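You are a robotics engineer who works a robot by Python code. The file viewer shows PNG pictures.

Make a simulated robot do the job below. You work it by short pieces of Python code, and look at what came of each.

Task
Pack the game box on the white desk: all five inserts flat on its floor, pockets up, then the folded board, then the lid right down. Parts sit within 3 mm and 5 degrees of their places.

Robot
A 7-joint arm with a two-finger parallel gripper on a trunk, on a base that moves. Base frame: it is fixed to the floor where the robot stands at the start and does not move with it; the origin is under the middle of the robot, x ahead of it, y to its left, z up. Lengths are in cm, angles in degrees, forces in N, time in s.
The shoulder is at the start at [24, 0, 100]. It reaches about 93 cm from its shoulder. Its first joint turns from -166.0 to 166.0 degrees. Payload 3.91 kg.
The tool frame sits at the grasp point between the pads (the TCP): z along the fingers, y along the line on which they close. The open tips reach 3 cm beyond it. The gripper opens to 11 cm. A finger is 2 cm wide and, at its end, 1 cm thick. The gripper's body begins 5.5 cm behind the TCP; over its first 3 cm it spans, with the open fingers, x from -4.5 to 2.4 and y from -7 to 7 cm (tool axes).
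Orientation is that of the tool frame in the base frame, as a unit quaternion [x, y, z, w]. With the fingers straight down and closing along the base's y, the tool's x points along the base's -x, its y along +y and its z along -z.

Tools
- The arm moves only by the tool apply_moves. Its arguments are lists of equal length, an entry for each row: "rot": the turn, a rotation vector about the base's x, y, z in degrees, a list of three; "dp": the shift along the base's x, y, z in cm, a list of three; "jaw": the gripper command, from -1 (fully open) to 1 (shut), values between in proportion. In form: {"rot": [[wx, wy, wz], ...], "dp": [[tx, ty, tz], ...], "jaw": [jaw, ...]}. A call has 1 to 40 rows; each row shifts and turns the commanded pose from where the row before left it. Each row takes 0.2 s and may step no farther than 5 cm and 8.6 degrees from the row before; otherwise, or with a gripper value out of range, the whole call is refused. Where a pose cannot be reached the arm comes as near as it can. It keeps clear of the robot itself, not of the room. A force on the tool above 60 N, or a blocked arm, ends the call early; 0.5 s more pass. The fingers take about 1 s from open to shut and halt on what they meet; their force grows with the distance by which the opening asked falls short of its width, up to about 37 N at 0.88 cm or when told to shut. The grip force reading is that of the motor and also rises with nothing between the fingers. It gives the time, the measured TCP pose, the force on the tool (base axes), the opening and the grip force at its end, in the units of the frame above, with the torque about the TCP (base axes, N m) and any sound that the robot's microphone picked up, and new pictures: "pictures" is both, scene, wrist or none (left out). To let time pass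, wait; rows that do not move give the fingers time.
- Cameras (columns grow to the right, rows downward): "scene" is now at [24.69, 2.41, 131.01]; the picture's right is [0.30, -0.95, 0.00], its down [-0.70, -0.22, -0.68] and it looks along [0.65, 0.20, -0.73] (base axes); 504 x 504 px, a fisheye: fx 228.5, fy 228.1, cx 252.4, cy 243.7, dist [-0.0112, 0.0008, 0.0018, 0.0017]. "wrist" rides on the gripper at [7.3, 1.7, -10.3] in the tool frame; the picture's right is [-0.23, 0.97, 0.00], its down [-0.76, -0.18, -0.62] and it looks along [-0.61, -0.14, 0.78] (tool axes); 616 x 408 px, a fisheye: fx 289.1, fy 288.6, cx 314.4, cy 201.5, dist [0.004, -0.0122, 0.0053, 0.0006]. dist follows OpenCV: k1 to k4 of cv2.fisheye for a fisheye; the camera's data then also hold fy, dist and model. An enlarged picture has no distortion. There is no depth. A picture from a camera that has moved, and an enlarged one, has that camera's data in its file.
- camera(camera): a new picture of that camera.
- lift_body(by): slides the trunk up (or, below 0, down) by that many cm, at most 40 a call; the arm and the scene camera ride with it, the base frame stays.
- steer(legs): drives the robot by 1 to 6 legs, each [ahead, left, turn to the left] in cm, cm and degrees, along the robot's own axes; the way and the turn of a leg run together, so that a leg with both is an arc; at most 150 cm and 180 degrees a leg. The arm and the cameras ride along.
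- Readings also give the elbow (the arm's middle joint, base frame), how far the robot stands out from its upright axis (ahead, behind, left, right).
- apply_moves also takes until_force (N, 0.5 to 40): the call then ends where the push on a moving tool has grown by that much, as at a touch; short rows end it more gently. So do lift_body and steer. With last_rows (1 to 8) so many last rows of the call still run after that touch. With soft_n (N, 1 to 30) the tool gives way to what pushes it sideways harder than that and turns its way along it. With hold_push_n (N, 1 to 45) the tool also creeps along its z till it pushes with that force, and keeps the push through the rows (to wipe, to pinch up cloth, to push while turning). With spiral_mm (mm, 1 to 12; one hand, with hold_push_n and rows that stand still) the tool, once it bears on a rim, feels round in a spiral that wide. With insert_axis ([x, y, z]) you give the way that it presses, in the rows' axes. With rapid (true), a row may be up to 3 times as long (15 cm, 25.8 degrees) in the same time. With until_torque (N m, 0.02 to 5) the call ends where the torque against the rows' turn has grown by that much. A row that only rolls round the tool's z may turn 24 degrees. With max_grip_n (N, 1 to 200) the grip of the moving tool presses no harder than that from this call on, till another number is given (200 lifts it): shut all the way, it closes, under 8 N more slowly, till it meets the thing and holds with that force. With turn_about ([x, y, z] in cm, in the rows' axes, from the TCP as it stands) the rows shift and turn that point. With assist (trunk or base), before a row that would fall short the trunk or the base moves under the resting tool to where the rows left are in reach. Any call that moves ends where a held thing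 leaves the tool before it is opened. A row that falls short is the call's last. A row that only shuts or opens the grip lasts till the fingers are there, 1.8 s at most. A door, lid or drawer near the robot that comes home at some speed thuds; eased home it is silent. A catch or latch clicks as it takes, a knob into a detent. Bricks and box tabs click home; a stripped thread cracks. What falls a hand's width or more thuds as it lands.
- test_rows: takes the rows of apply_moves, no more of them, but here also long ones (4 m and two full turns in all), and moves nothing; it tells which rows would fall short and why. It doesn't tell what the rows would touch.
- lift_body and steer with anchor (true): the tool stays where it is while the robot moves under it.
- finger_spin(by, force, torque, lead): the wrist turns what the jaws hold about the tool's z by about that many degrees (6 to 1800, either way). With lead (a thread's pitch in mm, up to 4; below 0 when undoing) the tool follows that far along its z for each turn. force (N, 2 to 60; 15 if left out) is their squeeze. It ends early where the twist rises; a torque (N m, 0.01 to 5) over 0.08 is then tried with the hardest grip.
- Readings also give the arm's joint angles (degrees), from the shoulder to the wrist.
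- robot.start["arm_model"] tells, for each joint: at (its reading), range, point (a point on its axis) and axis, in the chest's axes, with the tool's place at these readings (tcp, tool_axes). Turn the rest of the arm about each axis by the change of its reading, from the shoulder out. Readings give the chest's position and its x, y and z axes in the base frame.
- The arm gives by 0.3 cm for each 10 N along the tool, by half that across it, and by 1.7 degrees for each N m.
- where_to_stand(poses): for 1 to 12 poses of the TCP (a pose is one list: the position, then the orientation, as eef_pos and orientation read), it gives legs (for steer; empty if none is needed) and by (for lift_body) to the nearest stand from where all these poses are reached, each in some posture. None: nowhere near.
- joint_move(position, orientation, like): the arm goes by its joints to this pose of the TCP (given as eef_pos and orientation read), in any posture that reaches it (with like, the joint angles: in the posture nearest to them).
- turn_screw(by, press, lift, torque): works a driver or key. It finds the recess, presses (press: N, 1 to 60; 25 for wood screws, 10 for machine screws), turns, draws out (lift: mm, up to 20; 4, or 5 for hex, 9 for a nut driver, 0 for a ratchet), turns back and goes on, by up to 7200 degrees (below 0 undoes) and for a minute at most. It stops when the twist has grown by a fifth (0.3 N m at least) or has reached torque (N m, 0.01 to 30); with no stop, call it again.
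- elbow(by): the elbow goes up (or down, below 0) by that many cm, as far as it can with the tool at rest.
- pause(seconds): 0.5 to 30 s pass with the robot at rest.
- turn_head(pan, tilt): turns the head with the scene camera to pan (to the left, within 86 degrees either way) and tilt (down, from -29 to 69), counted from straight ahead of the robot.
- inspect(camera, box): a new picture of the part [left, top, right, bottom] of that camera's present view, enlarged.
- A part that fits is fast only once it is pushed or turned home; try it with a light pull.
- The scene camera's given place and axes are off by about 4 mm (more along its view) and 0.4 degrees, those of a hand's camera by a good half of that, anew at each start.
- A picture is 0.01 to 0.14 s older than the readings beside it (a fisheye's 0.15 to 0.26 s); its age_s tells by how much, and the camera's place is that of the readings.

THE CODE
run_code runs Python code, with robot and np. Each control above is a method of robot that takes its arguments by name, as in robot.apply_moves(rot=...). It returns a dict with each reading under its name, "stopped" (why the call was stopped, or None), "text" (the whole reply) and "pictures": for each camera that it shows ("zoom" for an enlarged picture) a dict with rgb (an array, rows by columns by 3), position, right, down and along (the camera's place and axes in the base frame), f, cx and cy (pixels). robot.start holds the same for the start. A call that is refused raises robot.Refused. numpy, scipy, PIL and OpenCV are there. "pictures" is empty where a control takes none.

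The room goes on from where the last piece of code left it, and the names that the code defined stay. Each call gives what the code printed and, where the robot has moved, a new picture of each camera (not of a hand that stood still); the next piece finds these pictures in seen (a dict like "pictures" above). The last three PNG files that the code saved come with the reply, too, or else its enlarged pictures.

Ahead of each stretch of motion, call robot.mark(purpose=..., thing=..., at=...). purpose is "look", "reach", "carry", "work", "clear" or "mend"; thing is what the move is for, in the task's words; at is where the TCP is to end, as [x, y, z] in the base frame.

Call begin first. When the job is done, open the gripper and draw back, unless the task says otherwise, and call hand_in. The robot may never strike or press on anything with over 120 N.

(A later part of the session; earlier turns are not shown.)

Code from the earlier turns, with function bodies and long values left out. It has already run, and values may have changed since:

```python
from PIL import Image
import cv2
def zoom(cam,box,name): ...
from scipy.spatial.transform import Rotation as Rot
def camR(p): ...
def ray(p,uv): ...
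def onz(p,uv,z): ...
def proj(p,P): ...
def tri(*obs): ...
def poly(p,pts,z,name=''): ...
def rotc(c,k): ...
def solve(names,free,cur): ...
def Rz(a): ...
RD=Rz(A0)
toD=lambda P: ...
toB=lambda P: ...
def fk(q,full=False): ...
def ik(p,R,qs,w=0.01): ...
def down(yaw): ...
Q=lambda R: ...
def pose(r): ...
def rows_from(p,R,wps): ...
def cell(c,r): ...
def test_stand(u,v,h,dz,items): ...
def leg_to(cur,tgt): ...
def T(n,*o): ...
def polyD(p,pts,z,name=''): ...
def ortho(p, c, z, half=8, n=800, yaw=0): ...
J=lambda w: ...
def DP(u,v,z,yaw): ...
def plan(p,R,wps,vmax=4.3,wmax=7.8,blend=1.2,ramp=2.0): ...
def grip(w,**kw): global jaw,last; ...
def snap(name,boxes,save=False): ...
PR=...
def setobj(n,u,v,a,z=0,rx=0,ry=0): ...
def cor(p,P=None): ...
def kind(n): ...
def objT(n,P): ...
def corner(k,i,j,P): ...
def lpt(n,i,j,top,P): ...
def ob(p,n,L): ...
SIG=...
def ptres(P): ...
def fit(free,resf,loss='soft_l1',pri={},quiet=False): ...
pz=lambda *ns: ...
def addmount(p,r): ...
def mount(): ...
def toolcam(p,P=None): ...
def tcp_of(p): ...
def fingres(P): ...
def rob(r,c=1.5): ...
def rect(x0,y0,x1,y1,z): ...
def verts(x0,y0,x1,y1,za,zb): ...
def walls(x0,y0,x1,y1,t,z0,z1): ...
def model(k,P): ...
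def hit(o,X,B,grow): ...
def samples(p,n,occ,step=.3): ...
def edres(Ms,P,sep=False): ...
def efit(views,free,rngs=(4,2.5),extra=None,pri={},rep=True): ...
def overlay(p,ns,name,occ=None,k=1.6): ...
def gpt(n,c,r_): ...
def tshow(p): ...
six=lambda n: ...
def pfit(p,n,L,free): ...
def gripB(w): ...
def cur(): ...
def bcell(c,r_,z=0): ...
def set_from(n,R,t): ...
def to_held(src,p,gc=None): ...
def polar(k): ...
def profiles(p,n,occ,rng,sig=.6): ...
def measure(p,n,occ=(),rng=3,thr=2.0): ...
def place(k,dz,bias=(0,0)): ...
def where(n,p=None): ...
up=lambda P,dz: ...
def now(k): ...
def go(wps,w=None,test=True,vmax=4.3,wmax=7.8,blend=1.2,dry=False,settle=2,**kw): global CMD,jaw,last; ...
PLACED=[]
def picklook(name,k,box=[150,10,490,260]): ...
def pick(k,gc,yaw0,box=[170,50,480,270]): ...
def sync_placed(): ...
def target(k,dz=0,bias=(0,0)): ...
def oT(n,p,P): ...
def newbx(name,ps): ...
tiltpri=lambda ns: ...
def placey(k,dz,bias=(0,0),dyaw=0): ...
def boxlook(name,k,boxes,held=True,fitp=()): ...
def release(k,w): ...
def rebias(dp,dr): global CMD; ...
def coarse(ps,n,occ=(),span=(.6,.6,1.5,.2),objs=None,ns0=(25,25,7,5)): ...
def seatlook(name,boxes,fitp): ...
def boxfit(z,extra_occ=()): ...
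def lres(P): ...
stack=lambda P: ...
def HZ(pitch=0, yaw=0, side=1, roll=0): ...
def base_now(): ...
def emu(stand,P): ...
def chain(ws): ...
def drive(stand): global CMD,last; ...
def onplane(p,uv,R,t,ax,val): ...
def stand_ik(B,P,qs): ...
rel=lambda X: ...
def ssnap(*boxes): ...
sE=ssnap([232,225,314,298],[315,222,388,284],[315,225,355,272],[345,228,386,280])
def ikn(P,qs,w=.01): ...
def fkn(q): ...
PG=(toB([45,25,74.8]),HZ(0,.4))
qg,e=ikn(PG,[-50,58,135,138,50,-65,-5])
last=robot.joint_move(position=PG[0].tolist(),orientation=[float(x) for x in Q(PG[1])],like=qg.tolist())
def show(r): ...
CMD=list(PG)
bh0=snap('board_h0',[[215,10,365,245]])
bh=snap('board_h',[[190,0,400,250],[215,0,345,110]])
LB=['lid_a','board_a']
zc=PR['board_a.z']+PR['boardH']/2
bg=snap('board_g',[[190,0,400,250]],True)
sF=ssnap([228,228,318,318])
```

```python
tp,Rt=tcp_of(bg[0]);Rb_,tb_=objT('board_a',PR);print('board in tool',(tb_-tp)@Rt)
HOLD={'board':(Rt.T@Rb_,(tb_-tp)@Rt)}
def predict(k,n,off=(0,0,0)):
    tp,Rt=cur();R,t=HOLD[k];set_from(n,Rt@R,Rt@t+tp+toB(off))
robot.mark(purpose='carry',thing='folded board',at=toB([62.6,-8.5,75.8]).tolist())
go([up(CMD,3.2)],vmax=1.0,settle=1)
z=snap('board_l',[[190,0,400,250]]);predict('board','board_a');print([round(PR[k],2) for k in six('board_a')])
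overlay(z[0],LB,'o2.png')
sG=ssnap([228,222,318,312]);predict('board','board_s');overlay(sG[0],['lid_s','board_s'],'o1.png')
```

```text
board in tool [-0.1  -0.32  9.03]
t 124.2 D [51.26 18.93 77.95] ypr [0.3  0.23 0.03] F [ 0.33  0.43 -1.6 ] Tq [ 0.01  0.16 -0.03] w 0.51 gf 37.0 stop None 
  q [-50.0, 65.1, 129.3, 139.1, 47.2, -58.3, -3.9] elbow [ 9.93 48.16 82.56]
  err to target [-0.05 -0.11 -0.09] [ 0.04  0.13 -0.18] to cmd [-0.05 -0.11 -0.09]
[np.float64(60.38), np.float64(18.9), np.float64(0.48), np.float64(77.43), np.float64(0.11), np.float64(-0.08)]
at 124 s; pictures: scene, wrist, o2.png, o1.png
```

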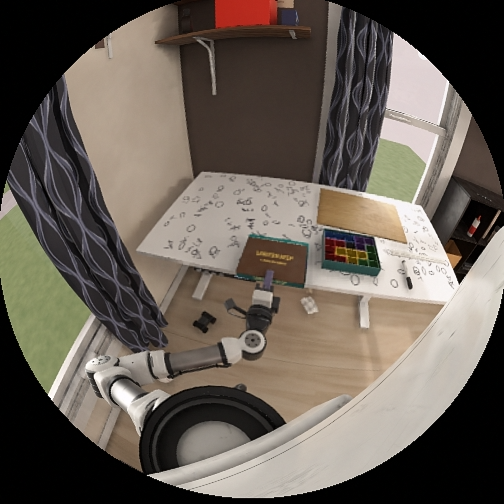

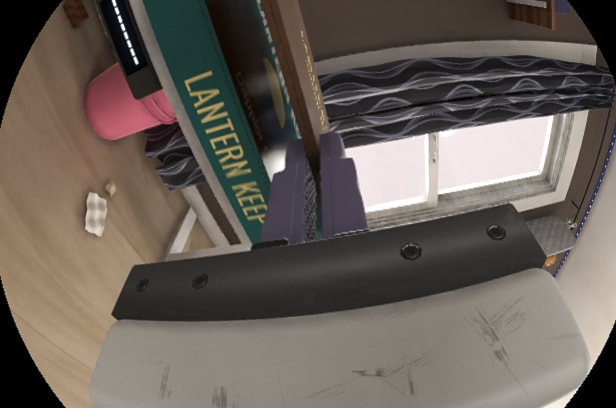

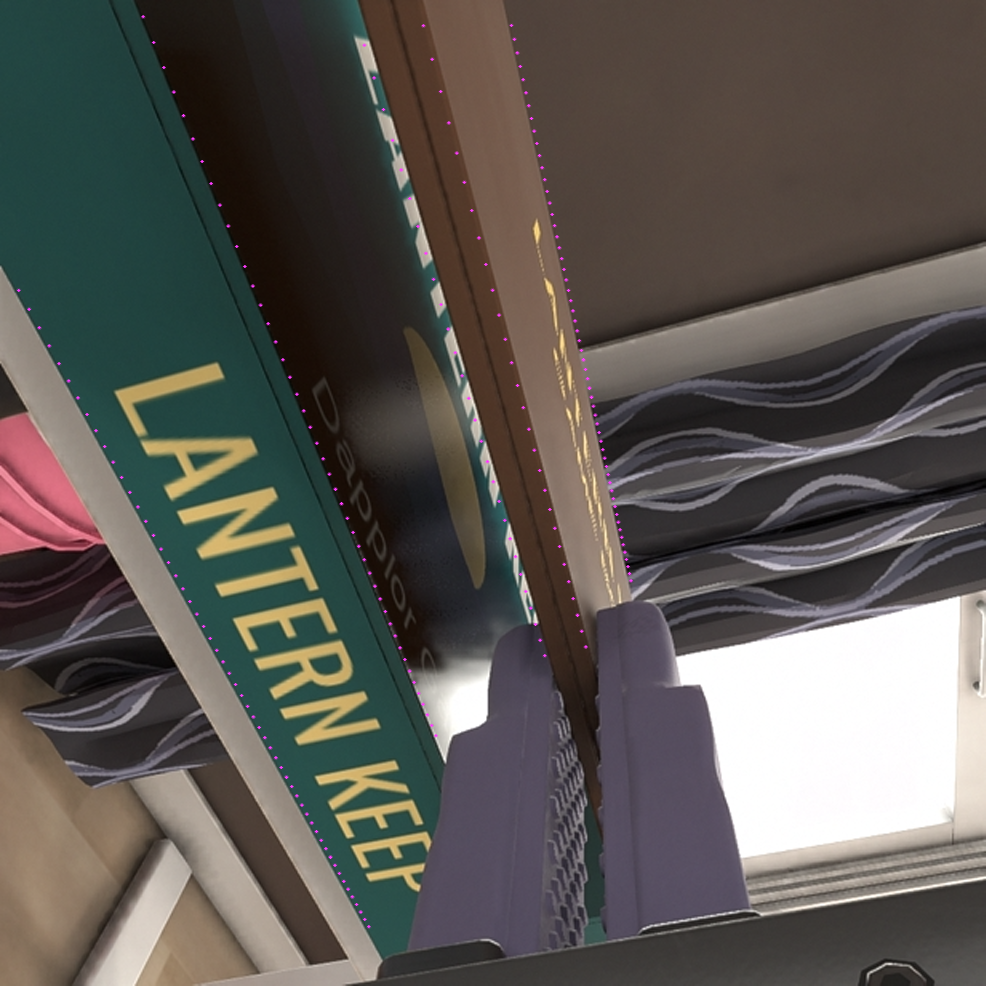

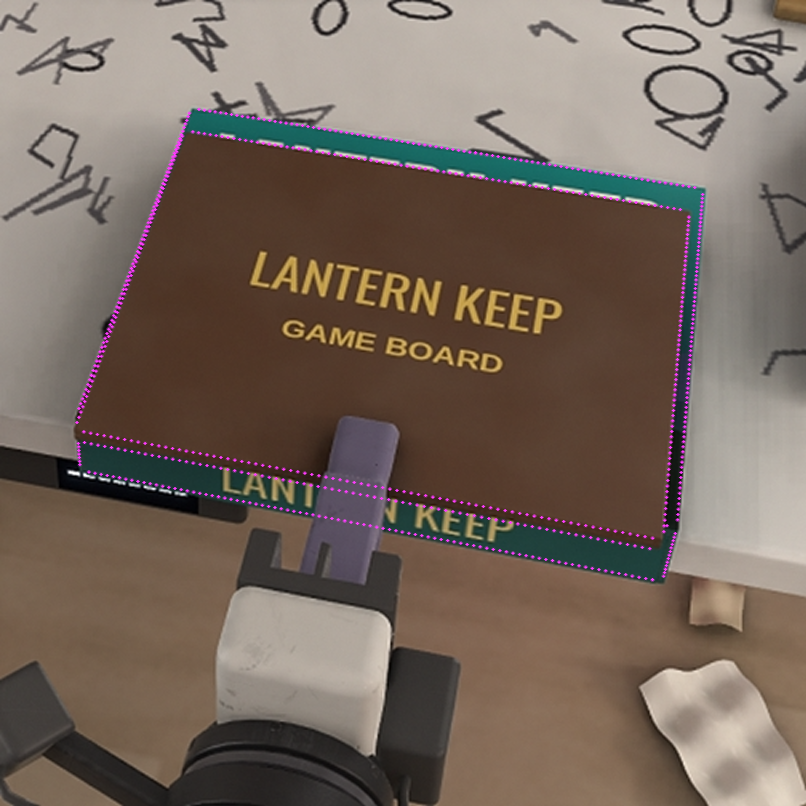

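```python
HOLD['board']=(HOLD['board'][0],np.array([-.1,-.33,9.03]))
go([(toB([62.3,-8.4,77.9]),HZ(3.5,.5)),(toB([62.55,-8.4,77.25]),HZ(4.4,.5))+(.5,)],vmax=2.4,blend=1.5)
z=snap('board_p',[[150,0,400,250]]);tshow(z[0]);predict('board','board_a');print([round(PR[k],2) for k in six('board_a')])
setobj('box',74.72,-8.4,.45,0)
overlay(z[0],['box','board_a']+PLACED,'o2.png')
SB=[[308,218,390,290],[308,220,352,275],[348,225,392,285]]
sH=ssnap(*SB);predict('board','board_s');overlay(sH[0],['box','board_s'],'o1.png',['box','board_s']+PLACED)
```

```text
t 128.1 D [62.62 -8.49 77.08] ypr [0.48 4.44 0.11] F [ 0.93  0.36 -0.6 ] Tq [0.01 0.13 0.02] w 0.51 gf 37.2 stop None 
  q [11.3, 42.0, 91.9, 109.8, 38.6, -76.6, 15.0] elbow [30.37 24.98 73.13]
   ['mean force: [-0.57, 0.1, -1.75]']
  err to target [ 0.   -0.07 -0.14] [ 0.11  0.05 -0.08] to cmd [ 0.   -0.07 -0.14]
tcp from cam [62.55 -8.47 77.11] [-89.58   0.11  85.55]
[np.float64(71.53), np.float64(-8.5), np.float64(0.64), np.float64(76.08), np.float64(0.2), np.float64(4.24)]
at 128 s; pictures: scene, wrist, o2.png, o1.png
```

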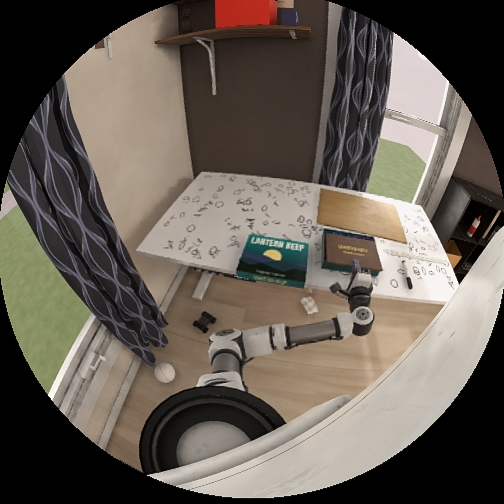

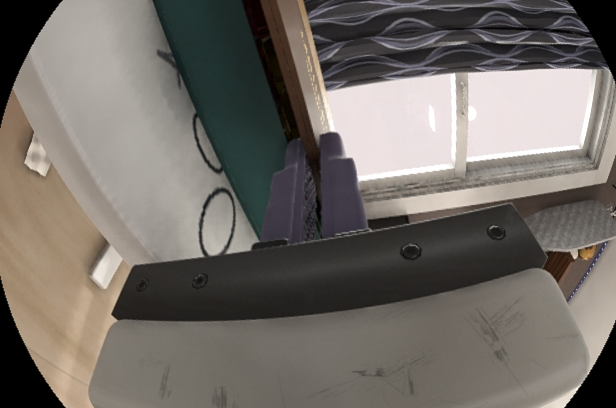

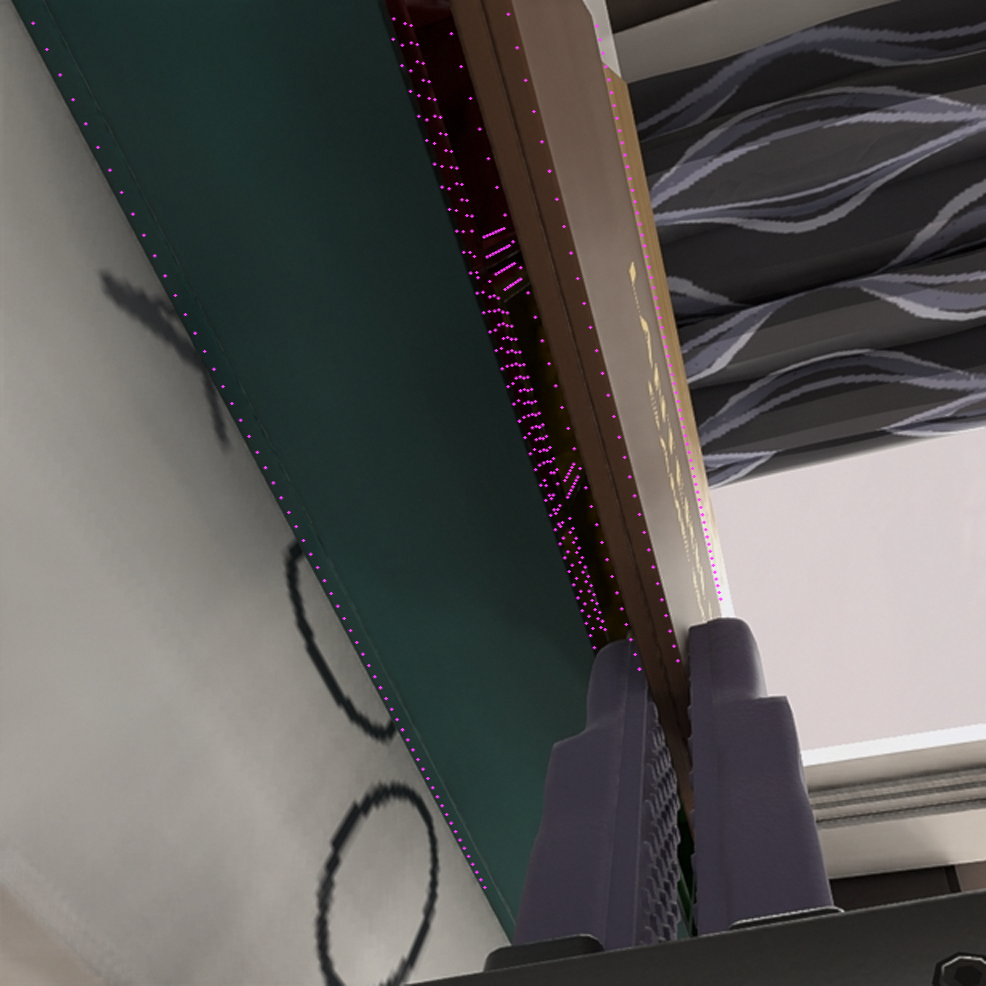

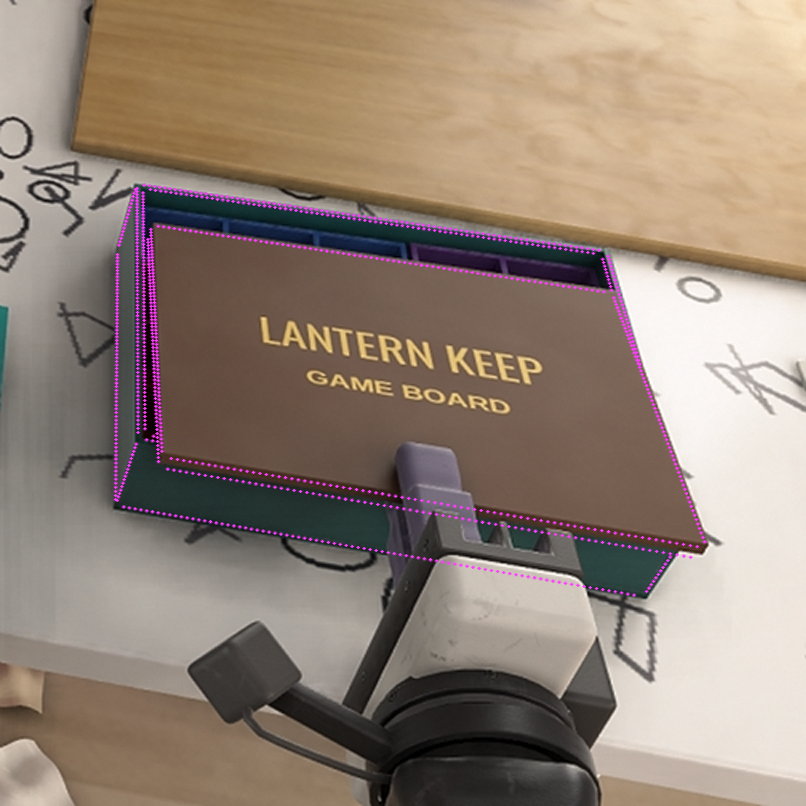

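```python
objs=['box']+PLACED
efit([(p,objs,objs) for p in sE[1:]],pz('box_s')+['box_s.z'],rngs=(3,2,2),rep=False)
efit([(p,objs,objs) for p in sE[1:]],pz('box_s')+['box_s.z','bL','bW','bt','bH'],rngs=(3,2),rep=False)
overlay(sE[2],objs,'o1.png');overlay(sE[3],objs,'o2.png')
```

```text
rms 0.28 4636
box_s.u 74.314(0.018), box_s.v -8.379(0.007), box_s.a 0.543(0.023), box_s.z 0.523(0.015)
rms 0.26 4763
box_s.u 74.359(0.027), box_s.v -8.392(0.010), box_s.a 0.597(0.023), box_s.z 0.497(0.024), bL 21.585(0.015), bW 17.494(0.016), bt 0.284(0.008), bH 4.318(0.006)
at 128 s; pictures: o1.png, o2.png
```

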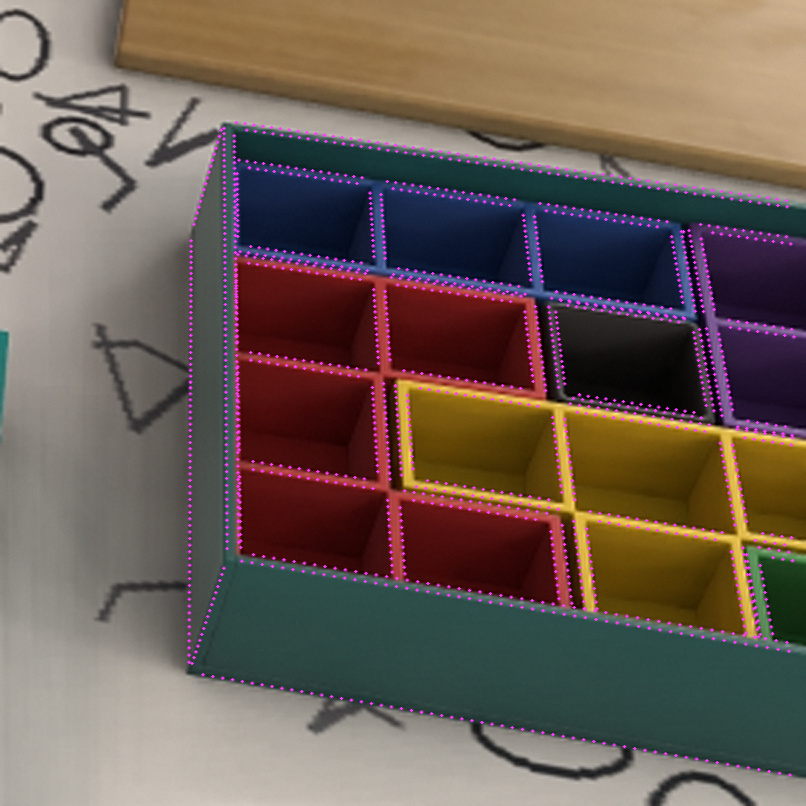

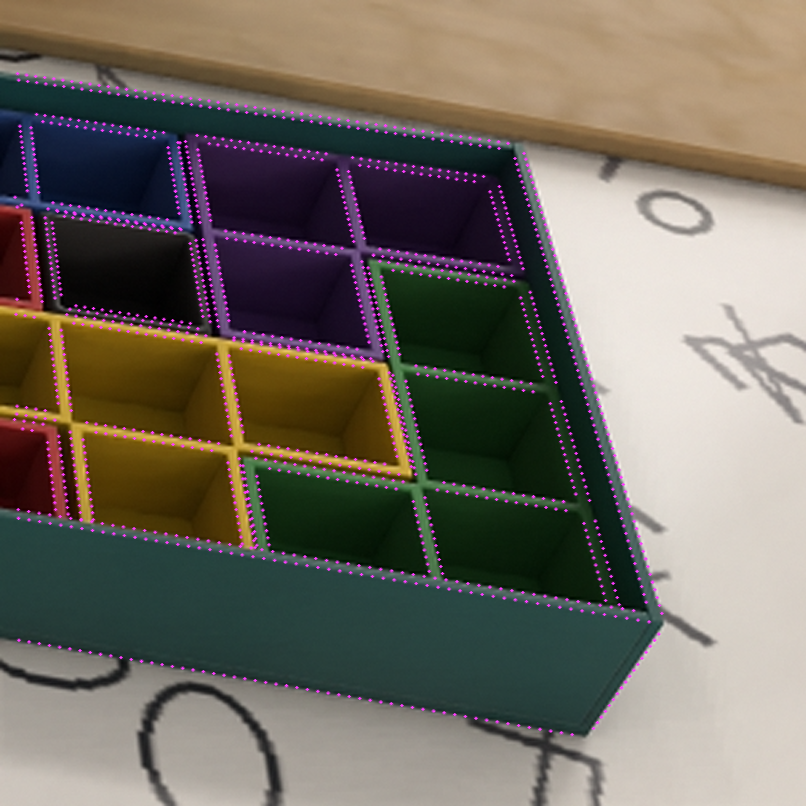

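```python
PR.update(bL=21.6,bW=17.42,bt=.29,bH=4.32,bf=.385)
efit([(z[0],['box'],['box','board_a']+PLACED)],['box.u','box.z'],rngs=(4,3,2),rep=False)
efit([(z[0],['board_a'],['box'])],['board_a.z','board_a.ry','board_a.rx'],rngs=(6,3,2),rep=False)
setobj('box_s',74.72,-8.4,.5,.0)
SIG.update({f's{i}':2 for i in range(6)})
def cal_pts(P):
    return np.zeros(0)
efit([(p,objs,objs) for p in sE[1:]]+[(sE[0],['lid_s'],['board_x'])] if setobj('board_x',60.42,19.03,.43,74.3) is None else 0,[f's{i}' for i in range(6)]+pz('lid_s'),rngs=(7,5,3,2,2),rep=False)
def relbox(n,bn='box_s'):
    Rb,tb=objT(bn,PR);R,t=objT(n,PR);k=kind(n)
    print(n,'centre (right, far, up)',(t-tb)@Rb,'rot',Rot.from_matrix(Rb.T@R).as_rotvec(degrees=True))
    print('   bottom corners nl nr fr fl',[((R@[i*PR[k+'L']/2,j*PR[k+'W']/2,0]+t-tb)@Rb).round(2).tolist() for i,j in((-1,-1),(1,-1),(1,1),(-1,1))])
predict('board','board_s');relbox('board_s')
efit([(p,['board_s'],['box']) for p in sH],pz('board_s'),rngs=(4,3,2));relbox('board_s')
overlay(sH[1],['box','board_s'],'o1.png',['box','board_s']+PLACED);overlay(sH[2],['box','board_s'],'o2.png',['box','board_s']+PLACED)
```

```text
rms 0.13 108
box.u 74.422(0.034), box.z 0.090(0.015)
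rms 0.03 100
board_a.z 76.062(0.012), board_a.ry 4.715(0.051), board_a.rx 0.249(0.115)
rms 0.23 4960
s0 -0.441(0.043), s1 -0.305(0.047), s2 1.054(0.035), s3 -0.629(0.029), s4 -0.154(0.032), s5 -0.005(0.021), lid_s.u 64.957(0.025), lid_s.v 19.108(0.014), lid_s.a 0.131(0.095)
board_s centre (right, far, up) [ 0.07 -3.19  5.1 ] rot [-4.24  0.19  0.13]
   bottom corners nl nr fr fl [[-10.11, -11.29, 5.73], [10.29, -11.25, 5.66], [10.25, 4.91, 4.46], [-10.15, 4.86, 4.53]]
rms 0.31 737
board_s.u 71.672(0.008), board_s.v -8.457(0.007), board_s.a 0.233(0.057)
[('board_s', 358, 0.43), ('board_s', 203, 0.24), ('board_s', 176, 0.16)]
board_s centre (right, far, up) [ 0.03 -3.05  5.1 ] rot [-4.24  0.21 -0.27]
   bottom corners nl nr fr fl [[-10.21, -11.08, 5.73], [10.19, -11.18, 5.66], [10.27, 4.98, 4.46], [-10.13, 5.08, 4.53]]
at 128 s; pictures: o1.png, o2.png
```

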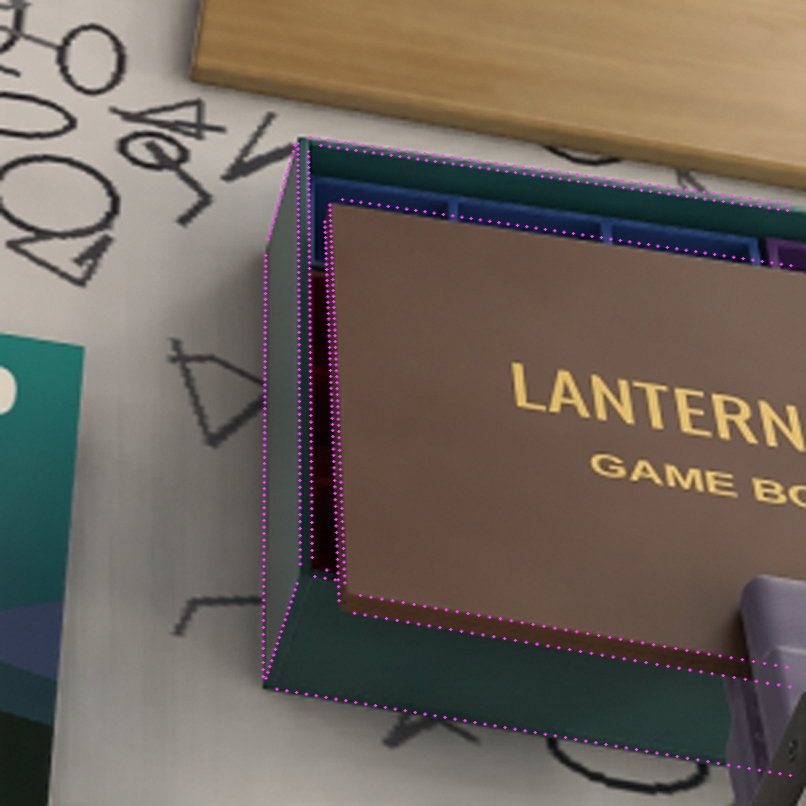

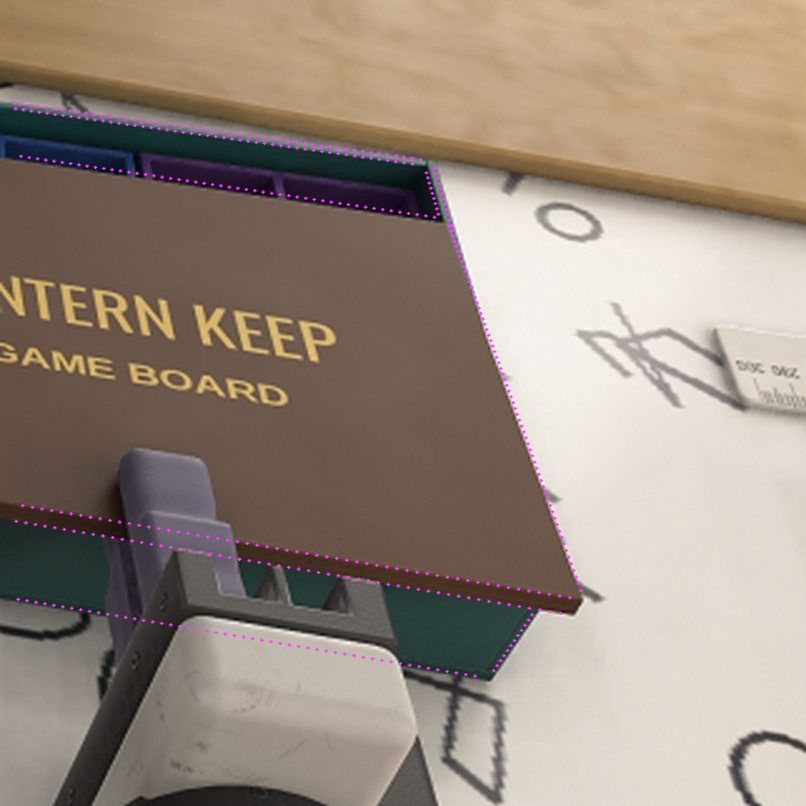

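```python
go([(toB([62.4,-8.38,75.9]),HZ(4.2,.55))],vmax=.3,blend=.6,until_force=2.5,settle=2)
z=snap('board_p2',[[150,0,400,250]],True);predict('board','board_s');relbox('board_s')
sH=ssnap(*SB);overlay(sH[0],['box','board_s'],'o1.png',['box','board_s']+PLACED)
```

```text
t 130.2 D [62.4  -8.43 76.  ] ypr [0.31 4.17 0.01] F [ 0.34  0.11 -1.3 ] Tq [-0.1  -0.05  0.05] w 0.51 gf 36.6 stop stopped in row 8: the force on the tool changed by as much as was asked; the commanded pose now lies on the row's line, as far along as the tool got 
  q [10.8, 41.2, 93.1, 108.8, 40.2, -75.9, 13.6] elbow [29.7  24.98 72.58]
   ['mean force: [1.28, 0.15, 1.51]', "stopped in row 8: the force on the tool changed by as much as was asked; the commanded pose now lies on the row's line, as far along as the tool got"]
  err to target [-0.09 -0.    0.06] [-0.01 -0.04 -0.08] to cmd [-0.09 -0.    0.01]
board_s centre (right, far, up) [-0.02 -3.42  4.  ] rot [-3.95  0.07  0.17]
   bottom corners nl nr fr fl [[-10.19, -11.53, 4.57], [10.21, -11.47, 4.54], [10.16, 4.69, 3.43], [-10.24, 4.63, 3.45]]
at 130 s; pictures: scene, wrist, board_p2_0.png, o1.png
```

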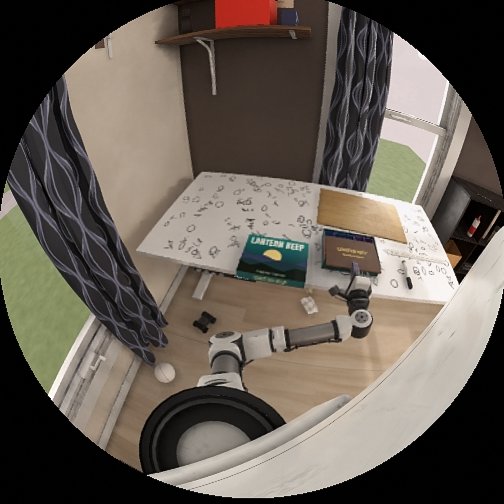

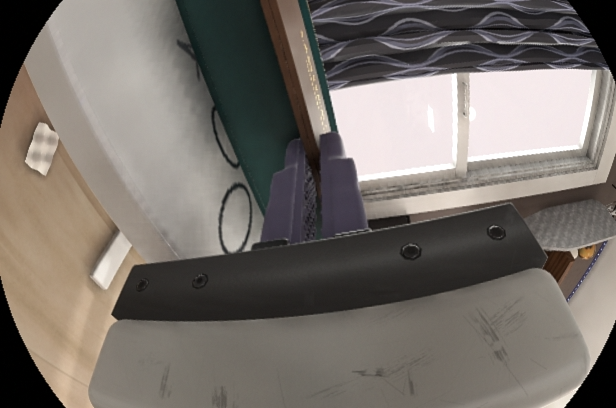

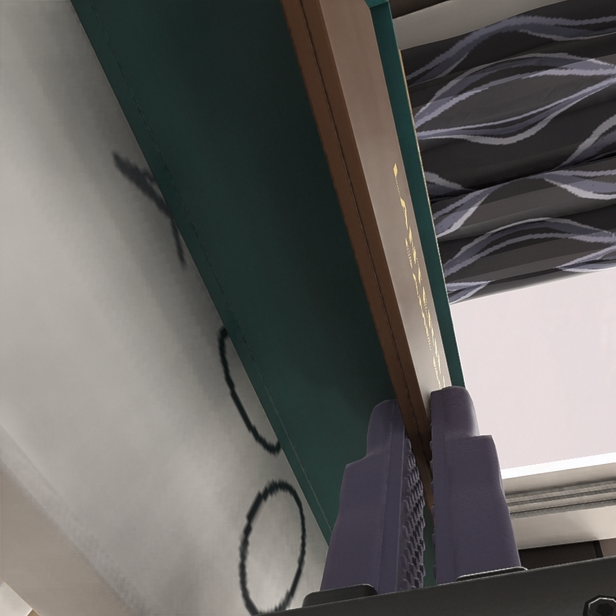

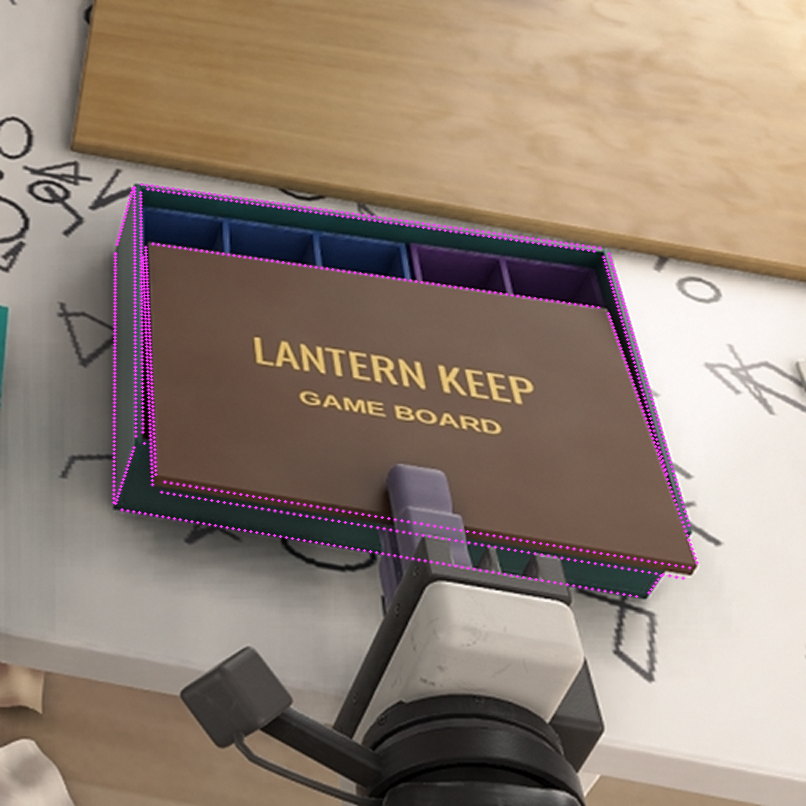

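```python
def TP(P,pitch,off,yaw=.5):
    R=HZ(pitch,yaw);return toB(P)-R@np.array(off,float),R
UC=(0,1.8,3)
print(chain([TP((62.2,-8.42,77.4),18,UC),TP((62.1,-8.42,75.72),35,UC),TP((67,-8.4,75.72),35,UC)]))
robot.mark(purpose='clear',thing='folded board',at=TP((62.1,-8.42,75.72),35,UC)[0].tolist())
grip(3.6)
go([TP((62.1,-8.42,77.5),16,UC),TP((62.0,-8.42,75.72),35,UC)],vmax=1.3,wmax=5,blend=1.0)
z=snap('board_q',[[150,0,400,250]]);tp,Rt=cur();print('corner',toD(tp+Rt@UC))
sH=ssnap(*SB);PR['board_s.ry']=4.4;PR['board_s.rx']=0;PR['board_s.z']=74.92
efit([(p,['board_s'],['box']) for p in sH],pz('board_s'),rngs=(4,3,2));relbox('board_s')
for k in six(''): PR['board_a'+k]=PR['board_s'+k]
overlay(z[0],['box','board_a'],'o2.png',['box','board_a']+PLACED);overlay(sH[0],['box','board_s'],'o1.png',['box','board_s']+PLACED)
```

```text
every row is in reach
[[ 12.  40.  89. 118.  25. -86.  24.   0.]
 [ 18.  41.  78. 117.   7. -96.  30.   0.]
 [ 20.  45.  73. 109.   3. -90.  31.   0.]]
t 131.1 D [62.4  -8.43 75.99] ypr [0.31 4.17 0.01] F [ 0.18 -0.47 -0.9 ] Tq [ 0.02 -0.03 -0.02] w 3.57 gf 0.0 stop None 
  q [10.7, 41.2, 93.1, 108.8, 40.2, -75.9, 13.6] elbow [29.7  24.98 72.58]
   ['mean force: [-0.04, -0.06, -0.05]']
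t 133.4 D [58.42 -8.52 75.96] ypr [ 0.37 35.03  0.04] F [ 0.4  0.3 -0.2] Tq [ 0.    0.01 -0.02] w 3.57 gf 0.1 stop None 
  q [17.8, 40.3, 77.1, 117.1, 7.2, -95.7, 30.9] elbow [31.03 22.74 72.76]
   ['mean force: [0.51, -0.02, -0.26]']
  err to target [-0.08 -0.04 -0.05] [-0.02 -0.03 -0.04] to cmd [-0.08 -0.04 -0.05]
corner [61.92 -8.47 75.67]
rms 0.26 737
board_s.u 71.518(0.008), board_s.v -8.490(0.007), board_s.a 0.366(0.058)
[('board_s', 343, 0.27), ('board_s', 218, 0.34), ('board_s', 176, 0.41)]
board_s centre (right, far, up) [ 0.06 -3.2   3.94] rot [-4.4   0.01 -0.13]
   bottom corners nl nr fr fl [[-10.16, -11.25, 4.56], [10.24, -11.3, 4.56], [10.28, 4.85, 3.32], [-10.12, 4.9, 3.32]]
at 133 s; pictures: scene, wrist, o2.png, o1.png
```

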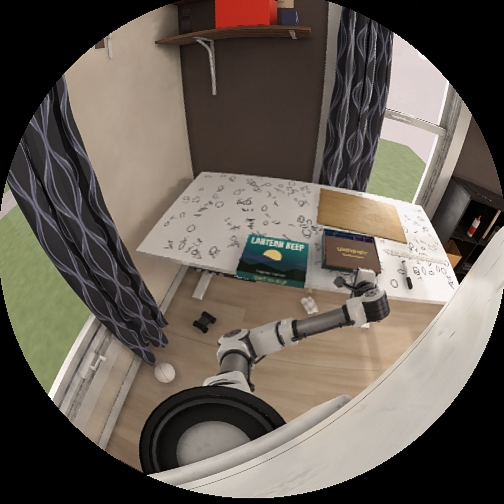

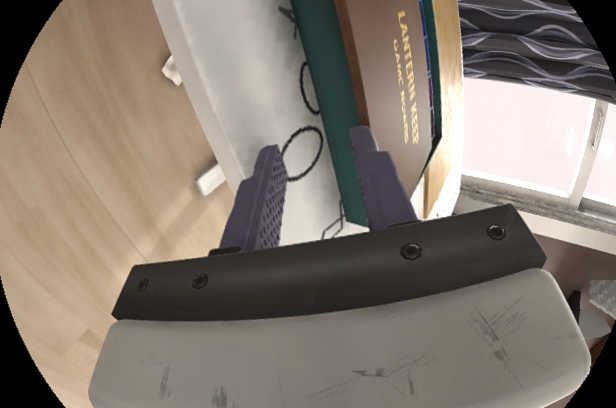

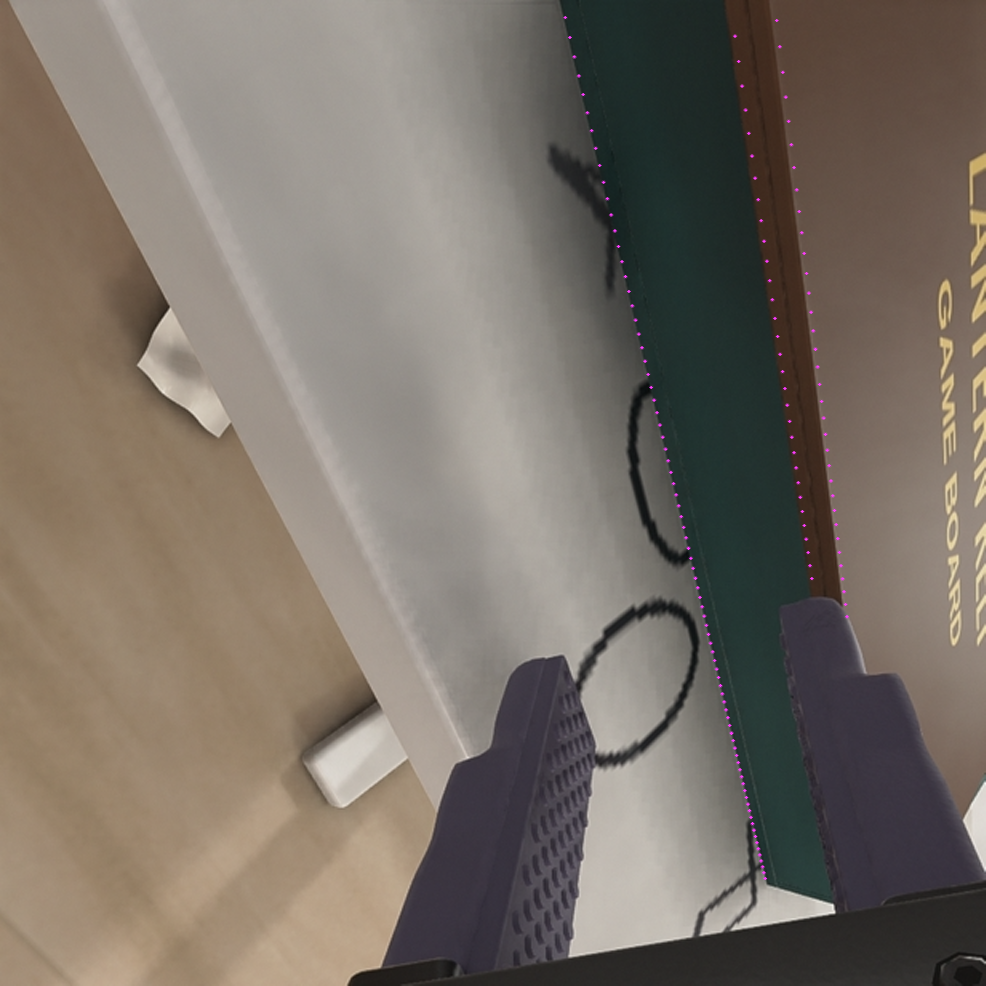

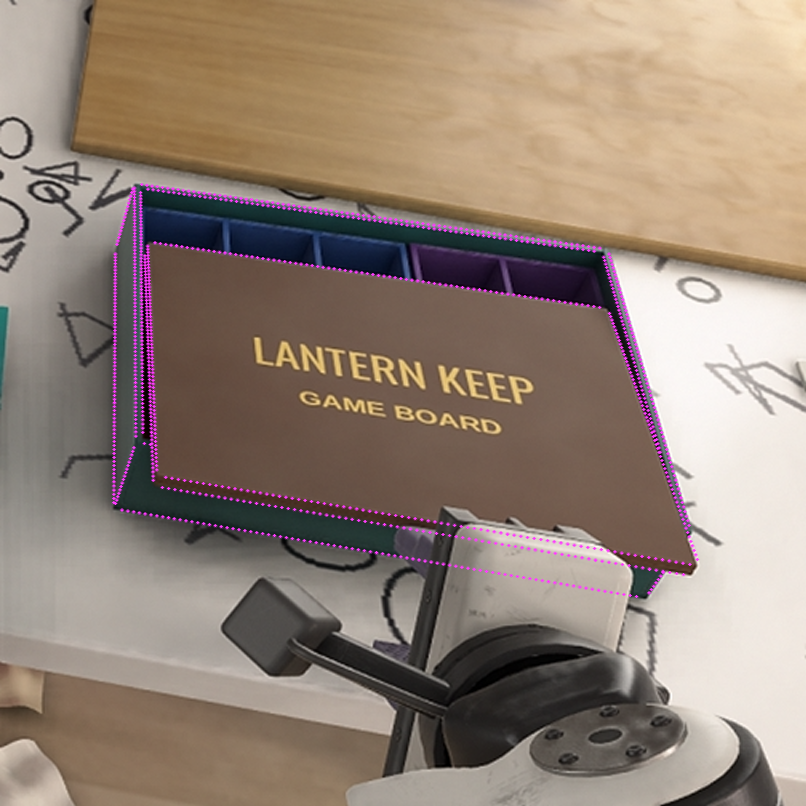

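```python
E=TP((66.85,-8.42,75.72),35,UC)
robot.mark(purpose='work',thing='folded board',at=E[0].tolist())
go([E],vmax=1.25,blend=.5,settle=2)
z=snap('board_r',[[250,0,480,240]],True);tp,Rt=cur();print('corner',toD(tp+Rt@UC))
sH=ssnap(*SB)
for i in(1,2): Image.fromarray(cv2.resize(sH[i]['rgb'],None,fx=1.6,fy=1.6,interpolation=cv2.INTER_CUBIC)).save(f'o{i}.png')
```

```text
t 134.9 D [63.25 -8.62 76.01] ypr [ 0.46 35.05 -0.05] F [-0.25 -0.14 -0.6 ] Tq [ 0.01  0.01 -0.01] w 3.57 gf 0.0 stop None 
  q [20.8, 43.7, 72.6, 109.1, 3.9, -90.5, 31.3] elbow [32.83 22.29 74.04]
   ['mean force: [-0.44, 0.08, -0.36]']
  err to target [-0.15 -0.19  0.06] [-0.08 -0.04 -0.05] to cmd [-0.15 -0.19  0.06]
corner [66.7  -8.61 75.78]
at 135 s; pictures: scene, wrist, board_r_0.png, o1.png, o2.png
```

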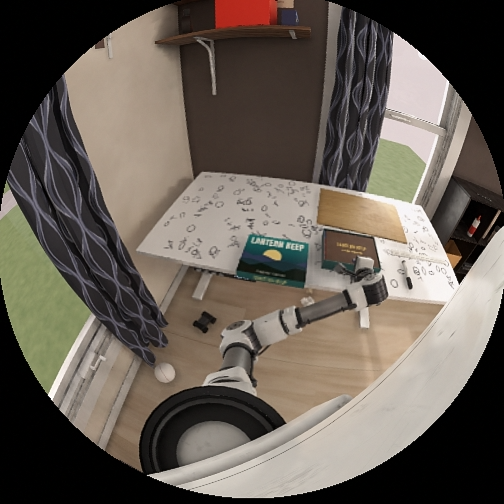

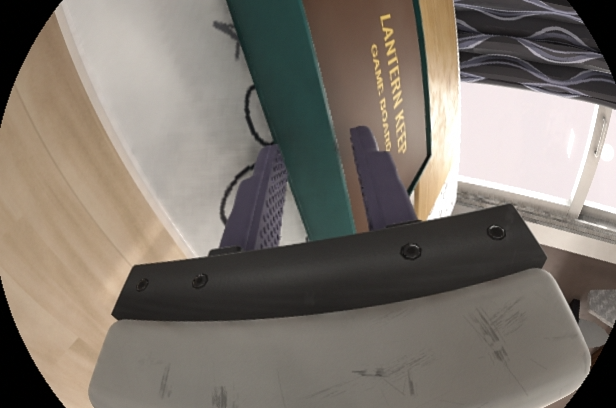

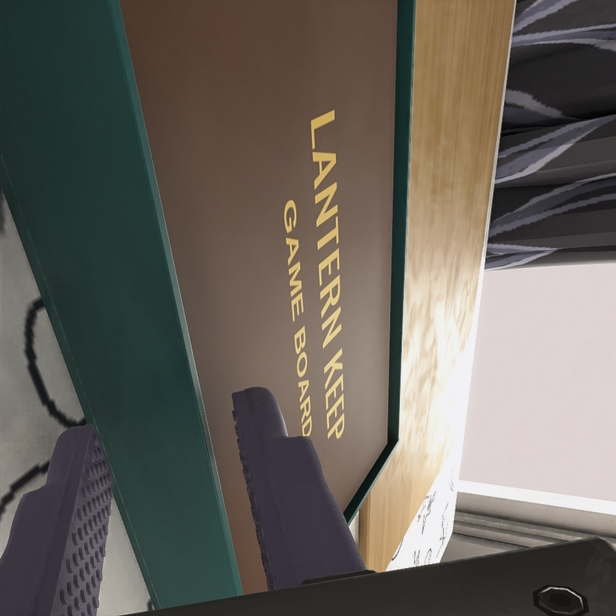

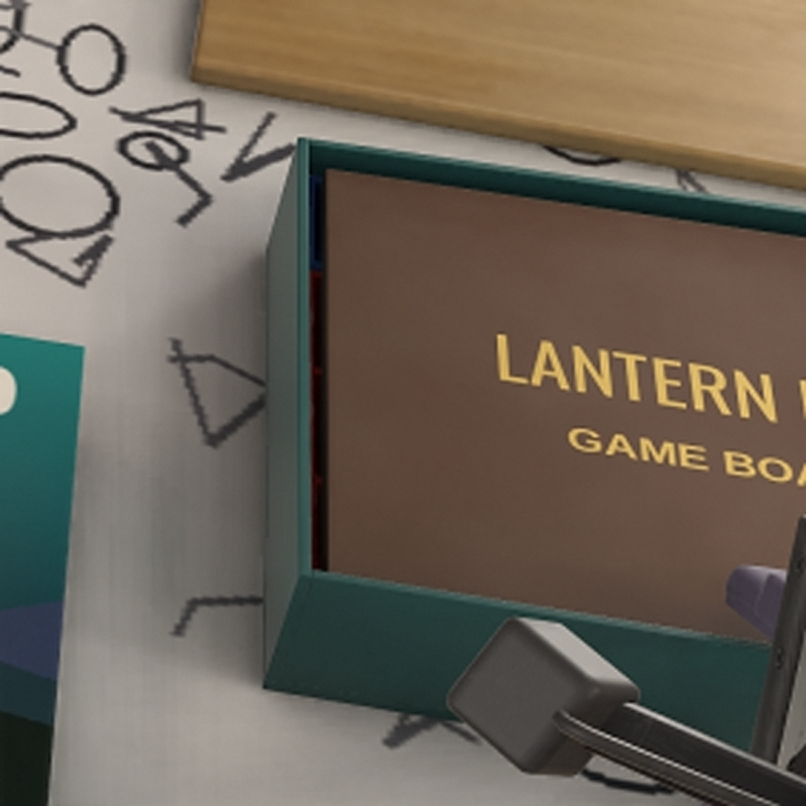

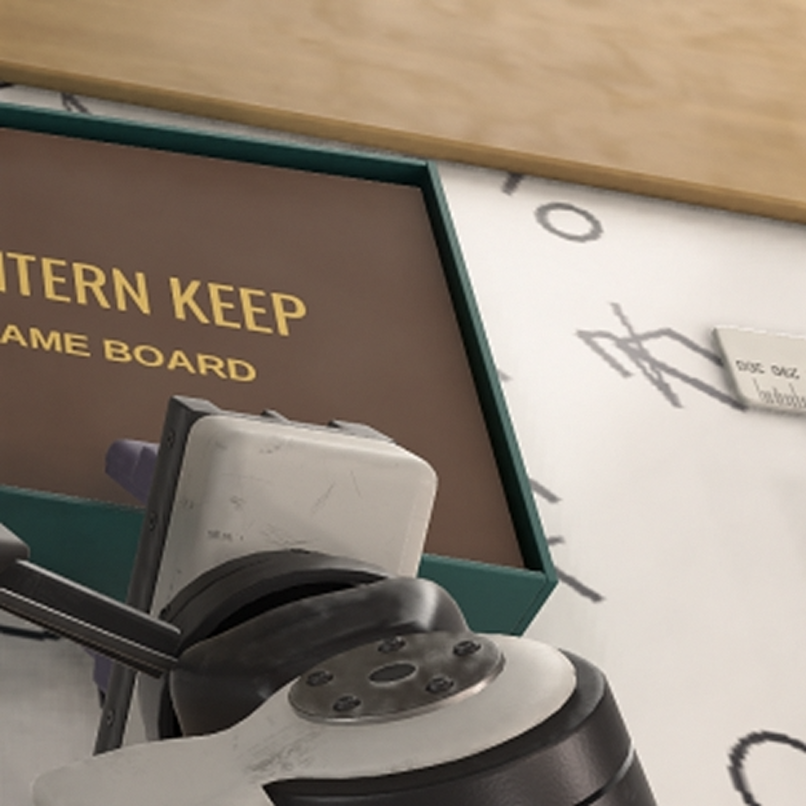

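```python
setobj('board_s',74.55,-8.55,.5,70.98+3.31)
efit([(p,['board_s'],['box']) for p in sH],pz('board_s'),rngs=(4,3,2));relbox('board_s')
overlay(sH[1],['box','board_s'],'o1.png',['box','board_s']+PLACED)
zz=snap('board_r2',[[385,110,455,205],[385,0,455,90]],True)
Rb,tb=objT('box_s',PR)
for p,uv,zt in[(sH[1],(326,169),3.91),(sH[2],(421,187),3.91),(sH[1],(328,570),3.91),(sH[2],(527,566),3.91),(sH[1],(300,137),4.32),(sH[2],(434,162),4.32),(sH[2],(558,577),4.32),(sH[1],(302,575),4.32)]:
    print(uv,onplane(p,(np.array(uv)+.5)/1.6-.5,Rb,tb,2,zt))
```

```text
rms 0.26 469
board_s.u 74.523(0.015), board_s.v -8.603(0.007), board_s.a 0.104(0.075)
[('board_s', 227, 0.27), ('board_s', 148, 0.39), ('board_s', 94, 0.13)]
board_s centre (right, far, up) [ 0.2  -0.2   3.31] rot [ 0.   0.  -0.4]
   bottom corners nl nr fr fl [[-10.05, -8.23, 3.31], [10.34, -8.37, 3.31], [10.46, 7.83, 3.31], [-9.94, 7.97, 3.31]]
(326, 169) [-9.92  7.88  3.91]
(421, 187) [10.48  7.82  3.91]
(328, 570) [-10.03  -8.03   3.91]
(527, 566) [10.4  -7.96  3.91]
(300, 137) [-10.73   8.66   4.32]
(434, 162) [10.85  8.65  4.32]
(558, 577) [10.89 -8.59  4.32]
(302, 575) [-10.75  -8.75   4.32]
at 135 s; pictures: o1.png, board_r2_0.png, board_r2_1.png
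```

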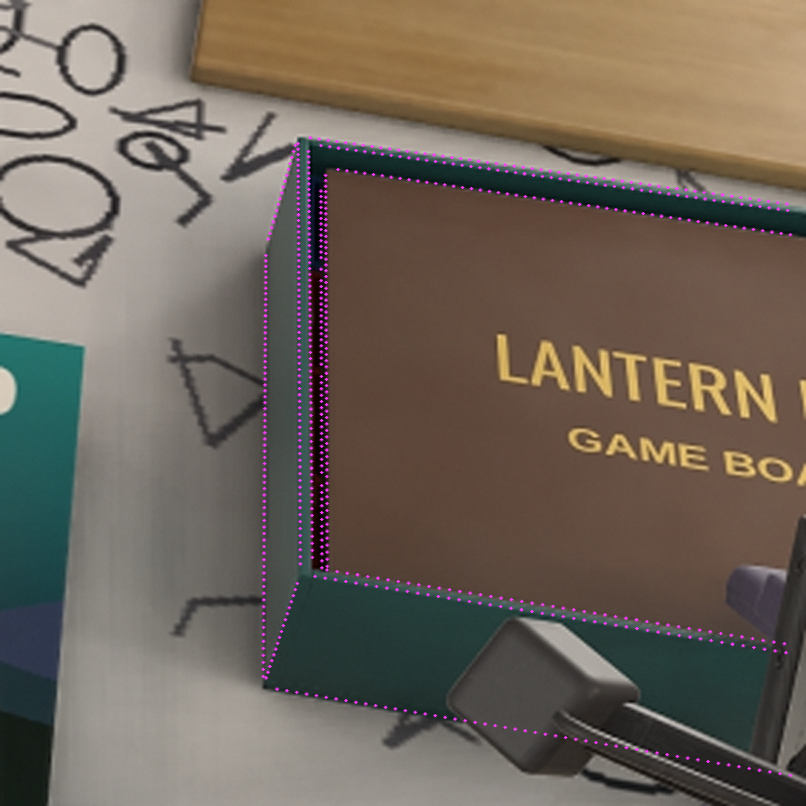

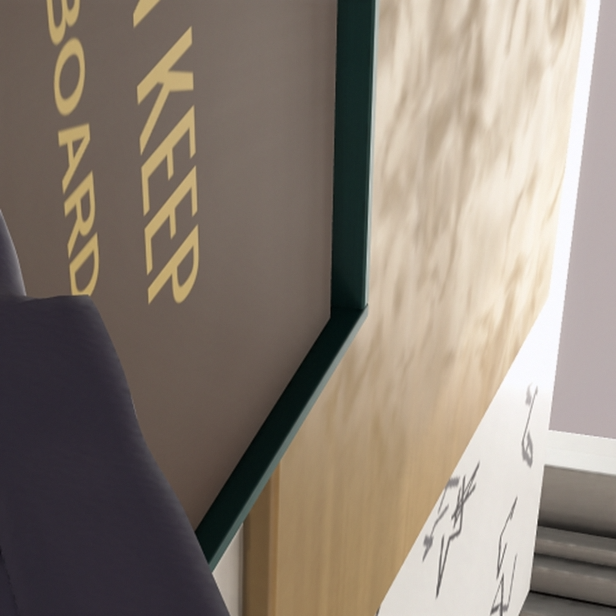

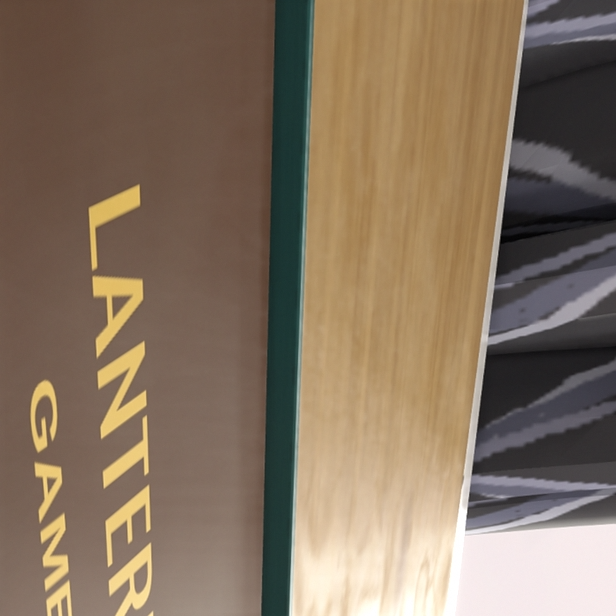

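```python
E=TP((67.3,-8.5,74.75),47,UC)
robot.mark(purpose='work',thing='folded board',at=E[0].tolist())
go([TP((67.3,-8.5,75.45),47,UC),E+(.2,)],vmax=.5,wmax=5,blend=.6,settle=1,until_force=3)
tp,Rt=cur();print('corner',toD(tp+Rt@UC))
```

```text
t 136.9 D [63.95 -8.66 75.98] ypr [ 0.59 47.09  0.06] F [0.34 0.11 1.1 ] Tq [-0.02 -0.04  0.02] w 3.57 gf 0.0 stop stopped in row 7: the force on the tool changed by as much as was asked; the commanded pose now lies on the row's line, as far along as the tool got 
  q [25.3, 46.8, 65.1, 104.4, -9.0, -96.7, 34.4] elbow [34.87 20.56 76.42]
   ["stopped in row 7: the force on the tool changed by as much as was asked; the commanded pose now lies on the row's line, as far along as the tool got"]
  err to target [ 0.01 -0.05  0.18] [ 0.01 -0.01 -0.05] to cmd [ 0.01 -0.05 -0.  ]
corner [67.31 -8.55 74.93]
at 137 s; pictures: scene, wrist
```

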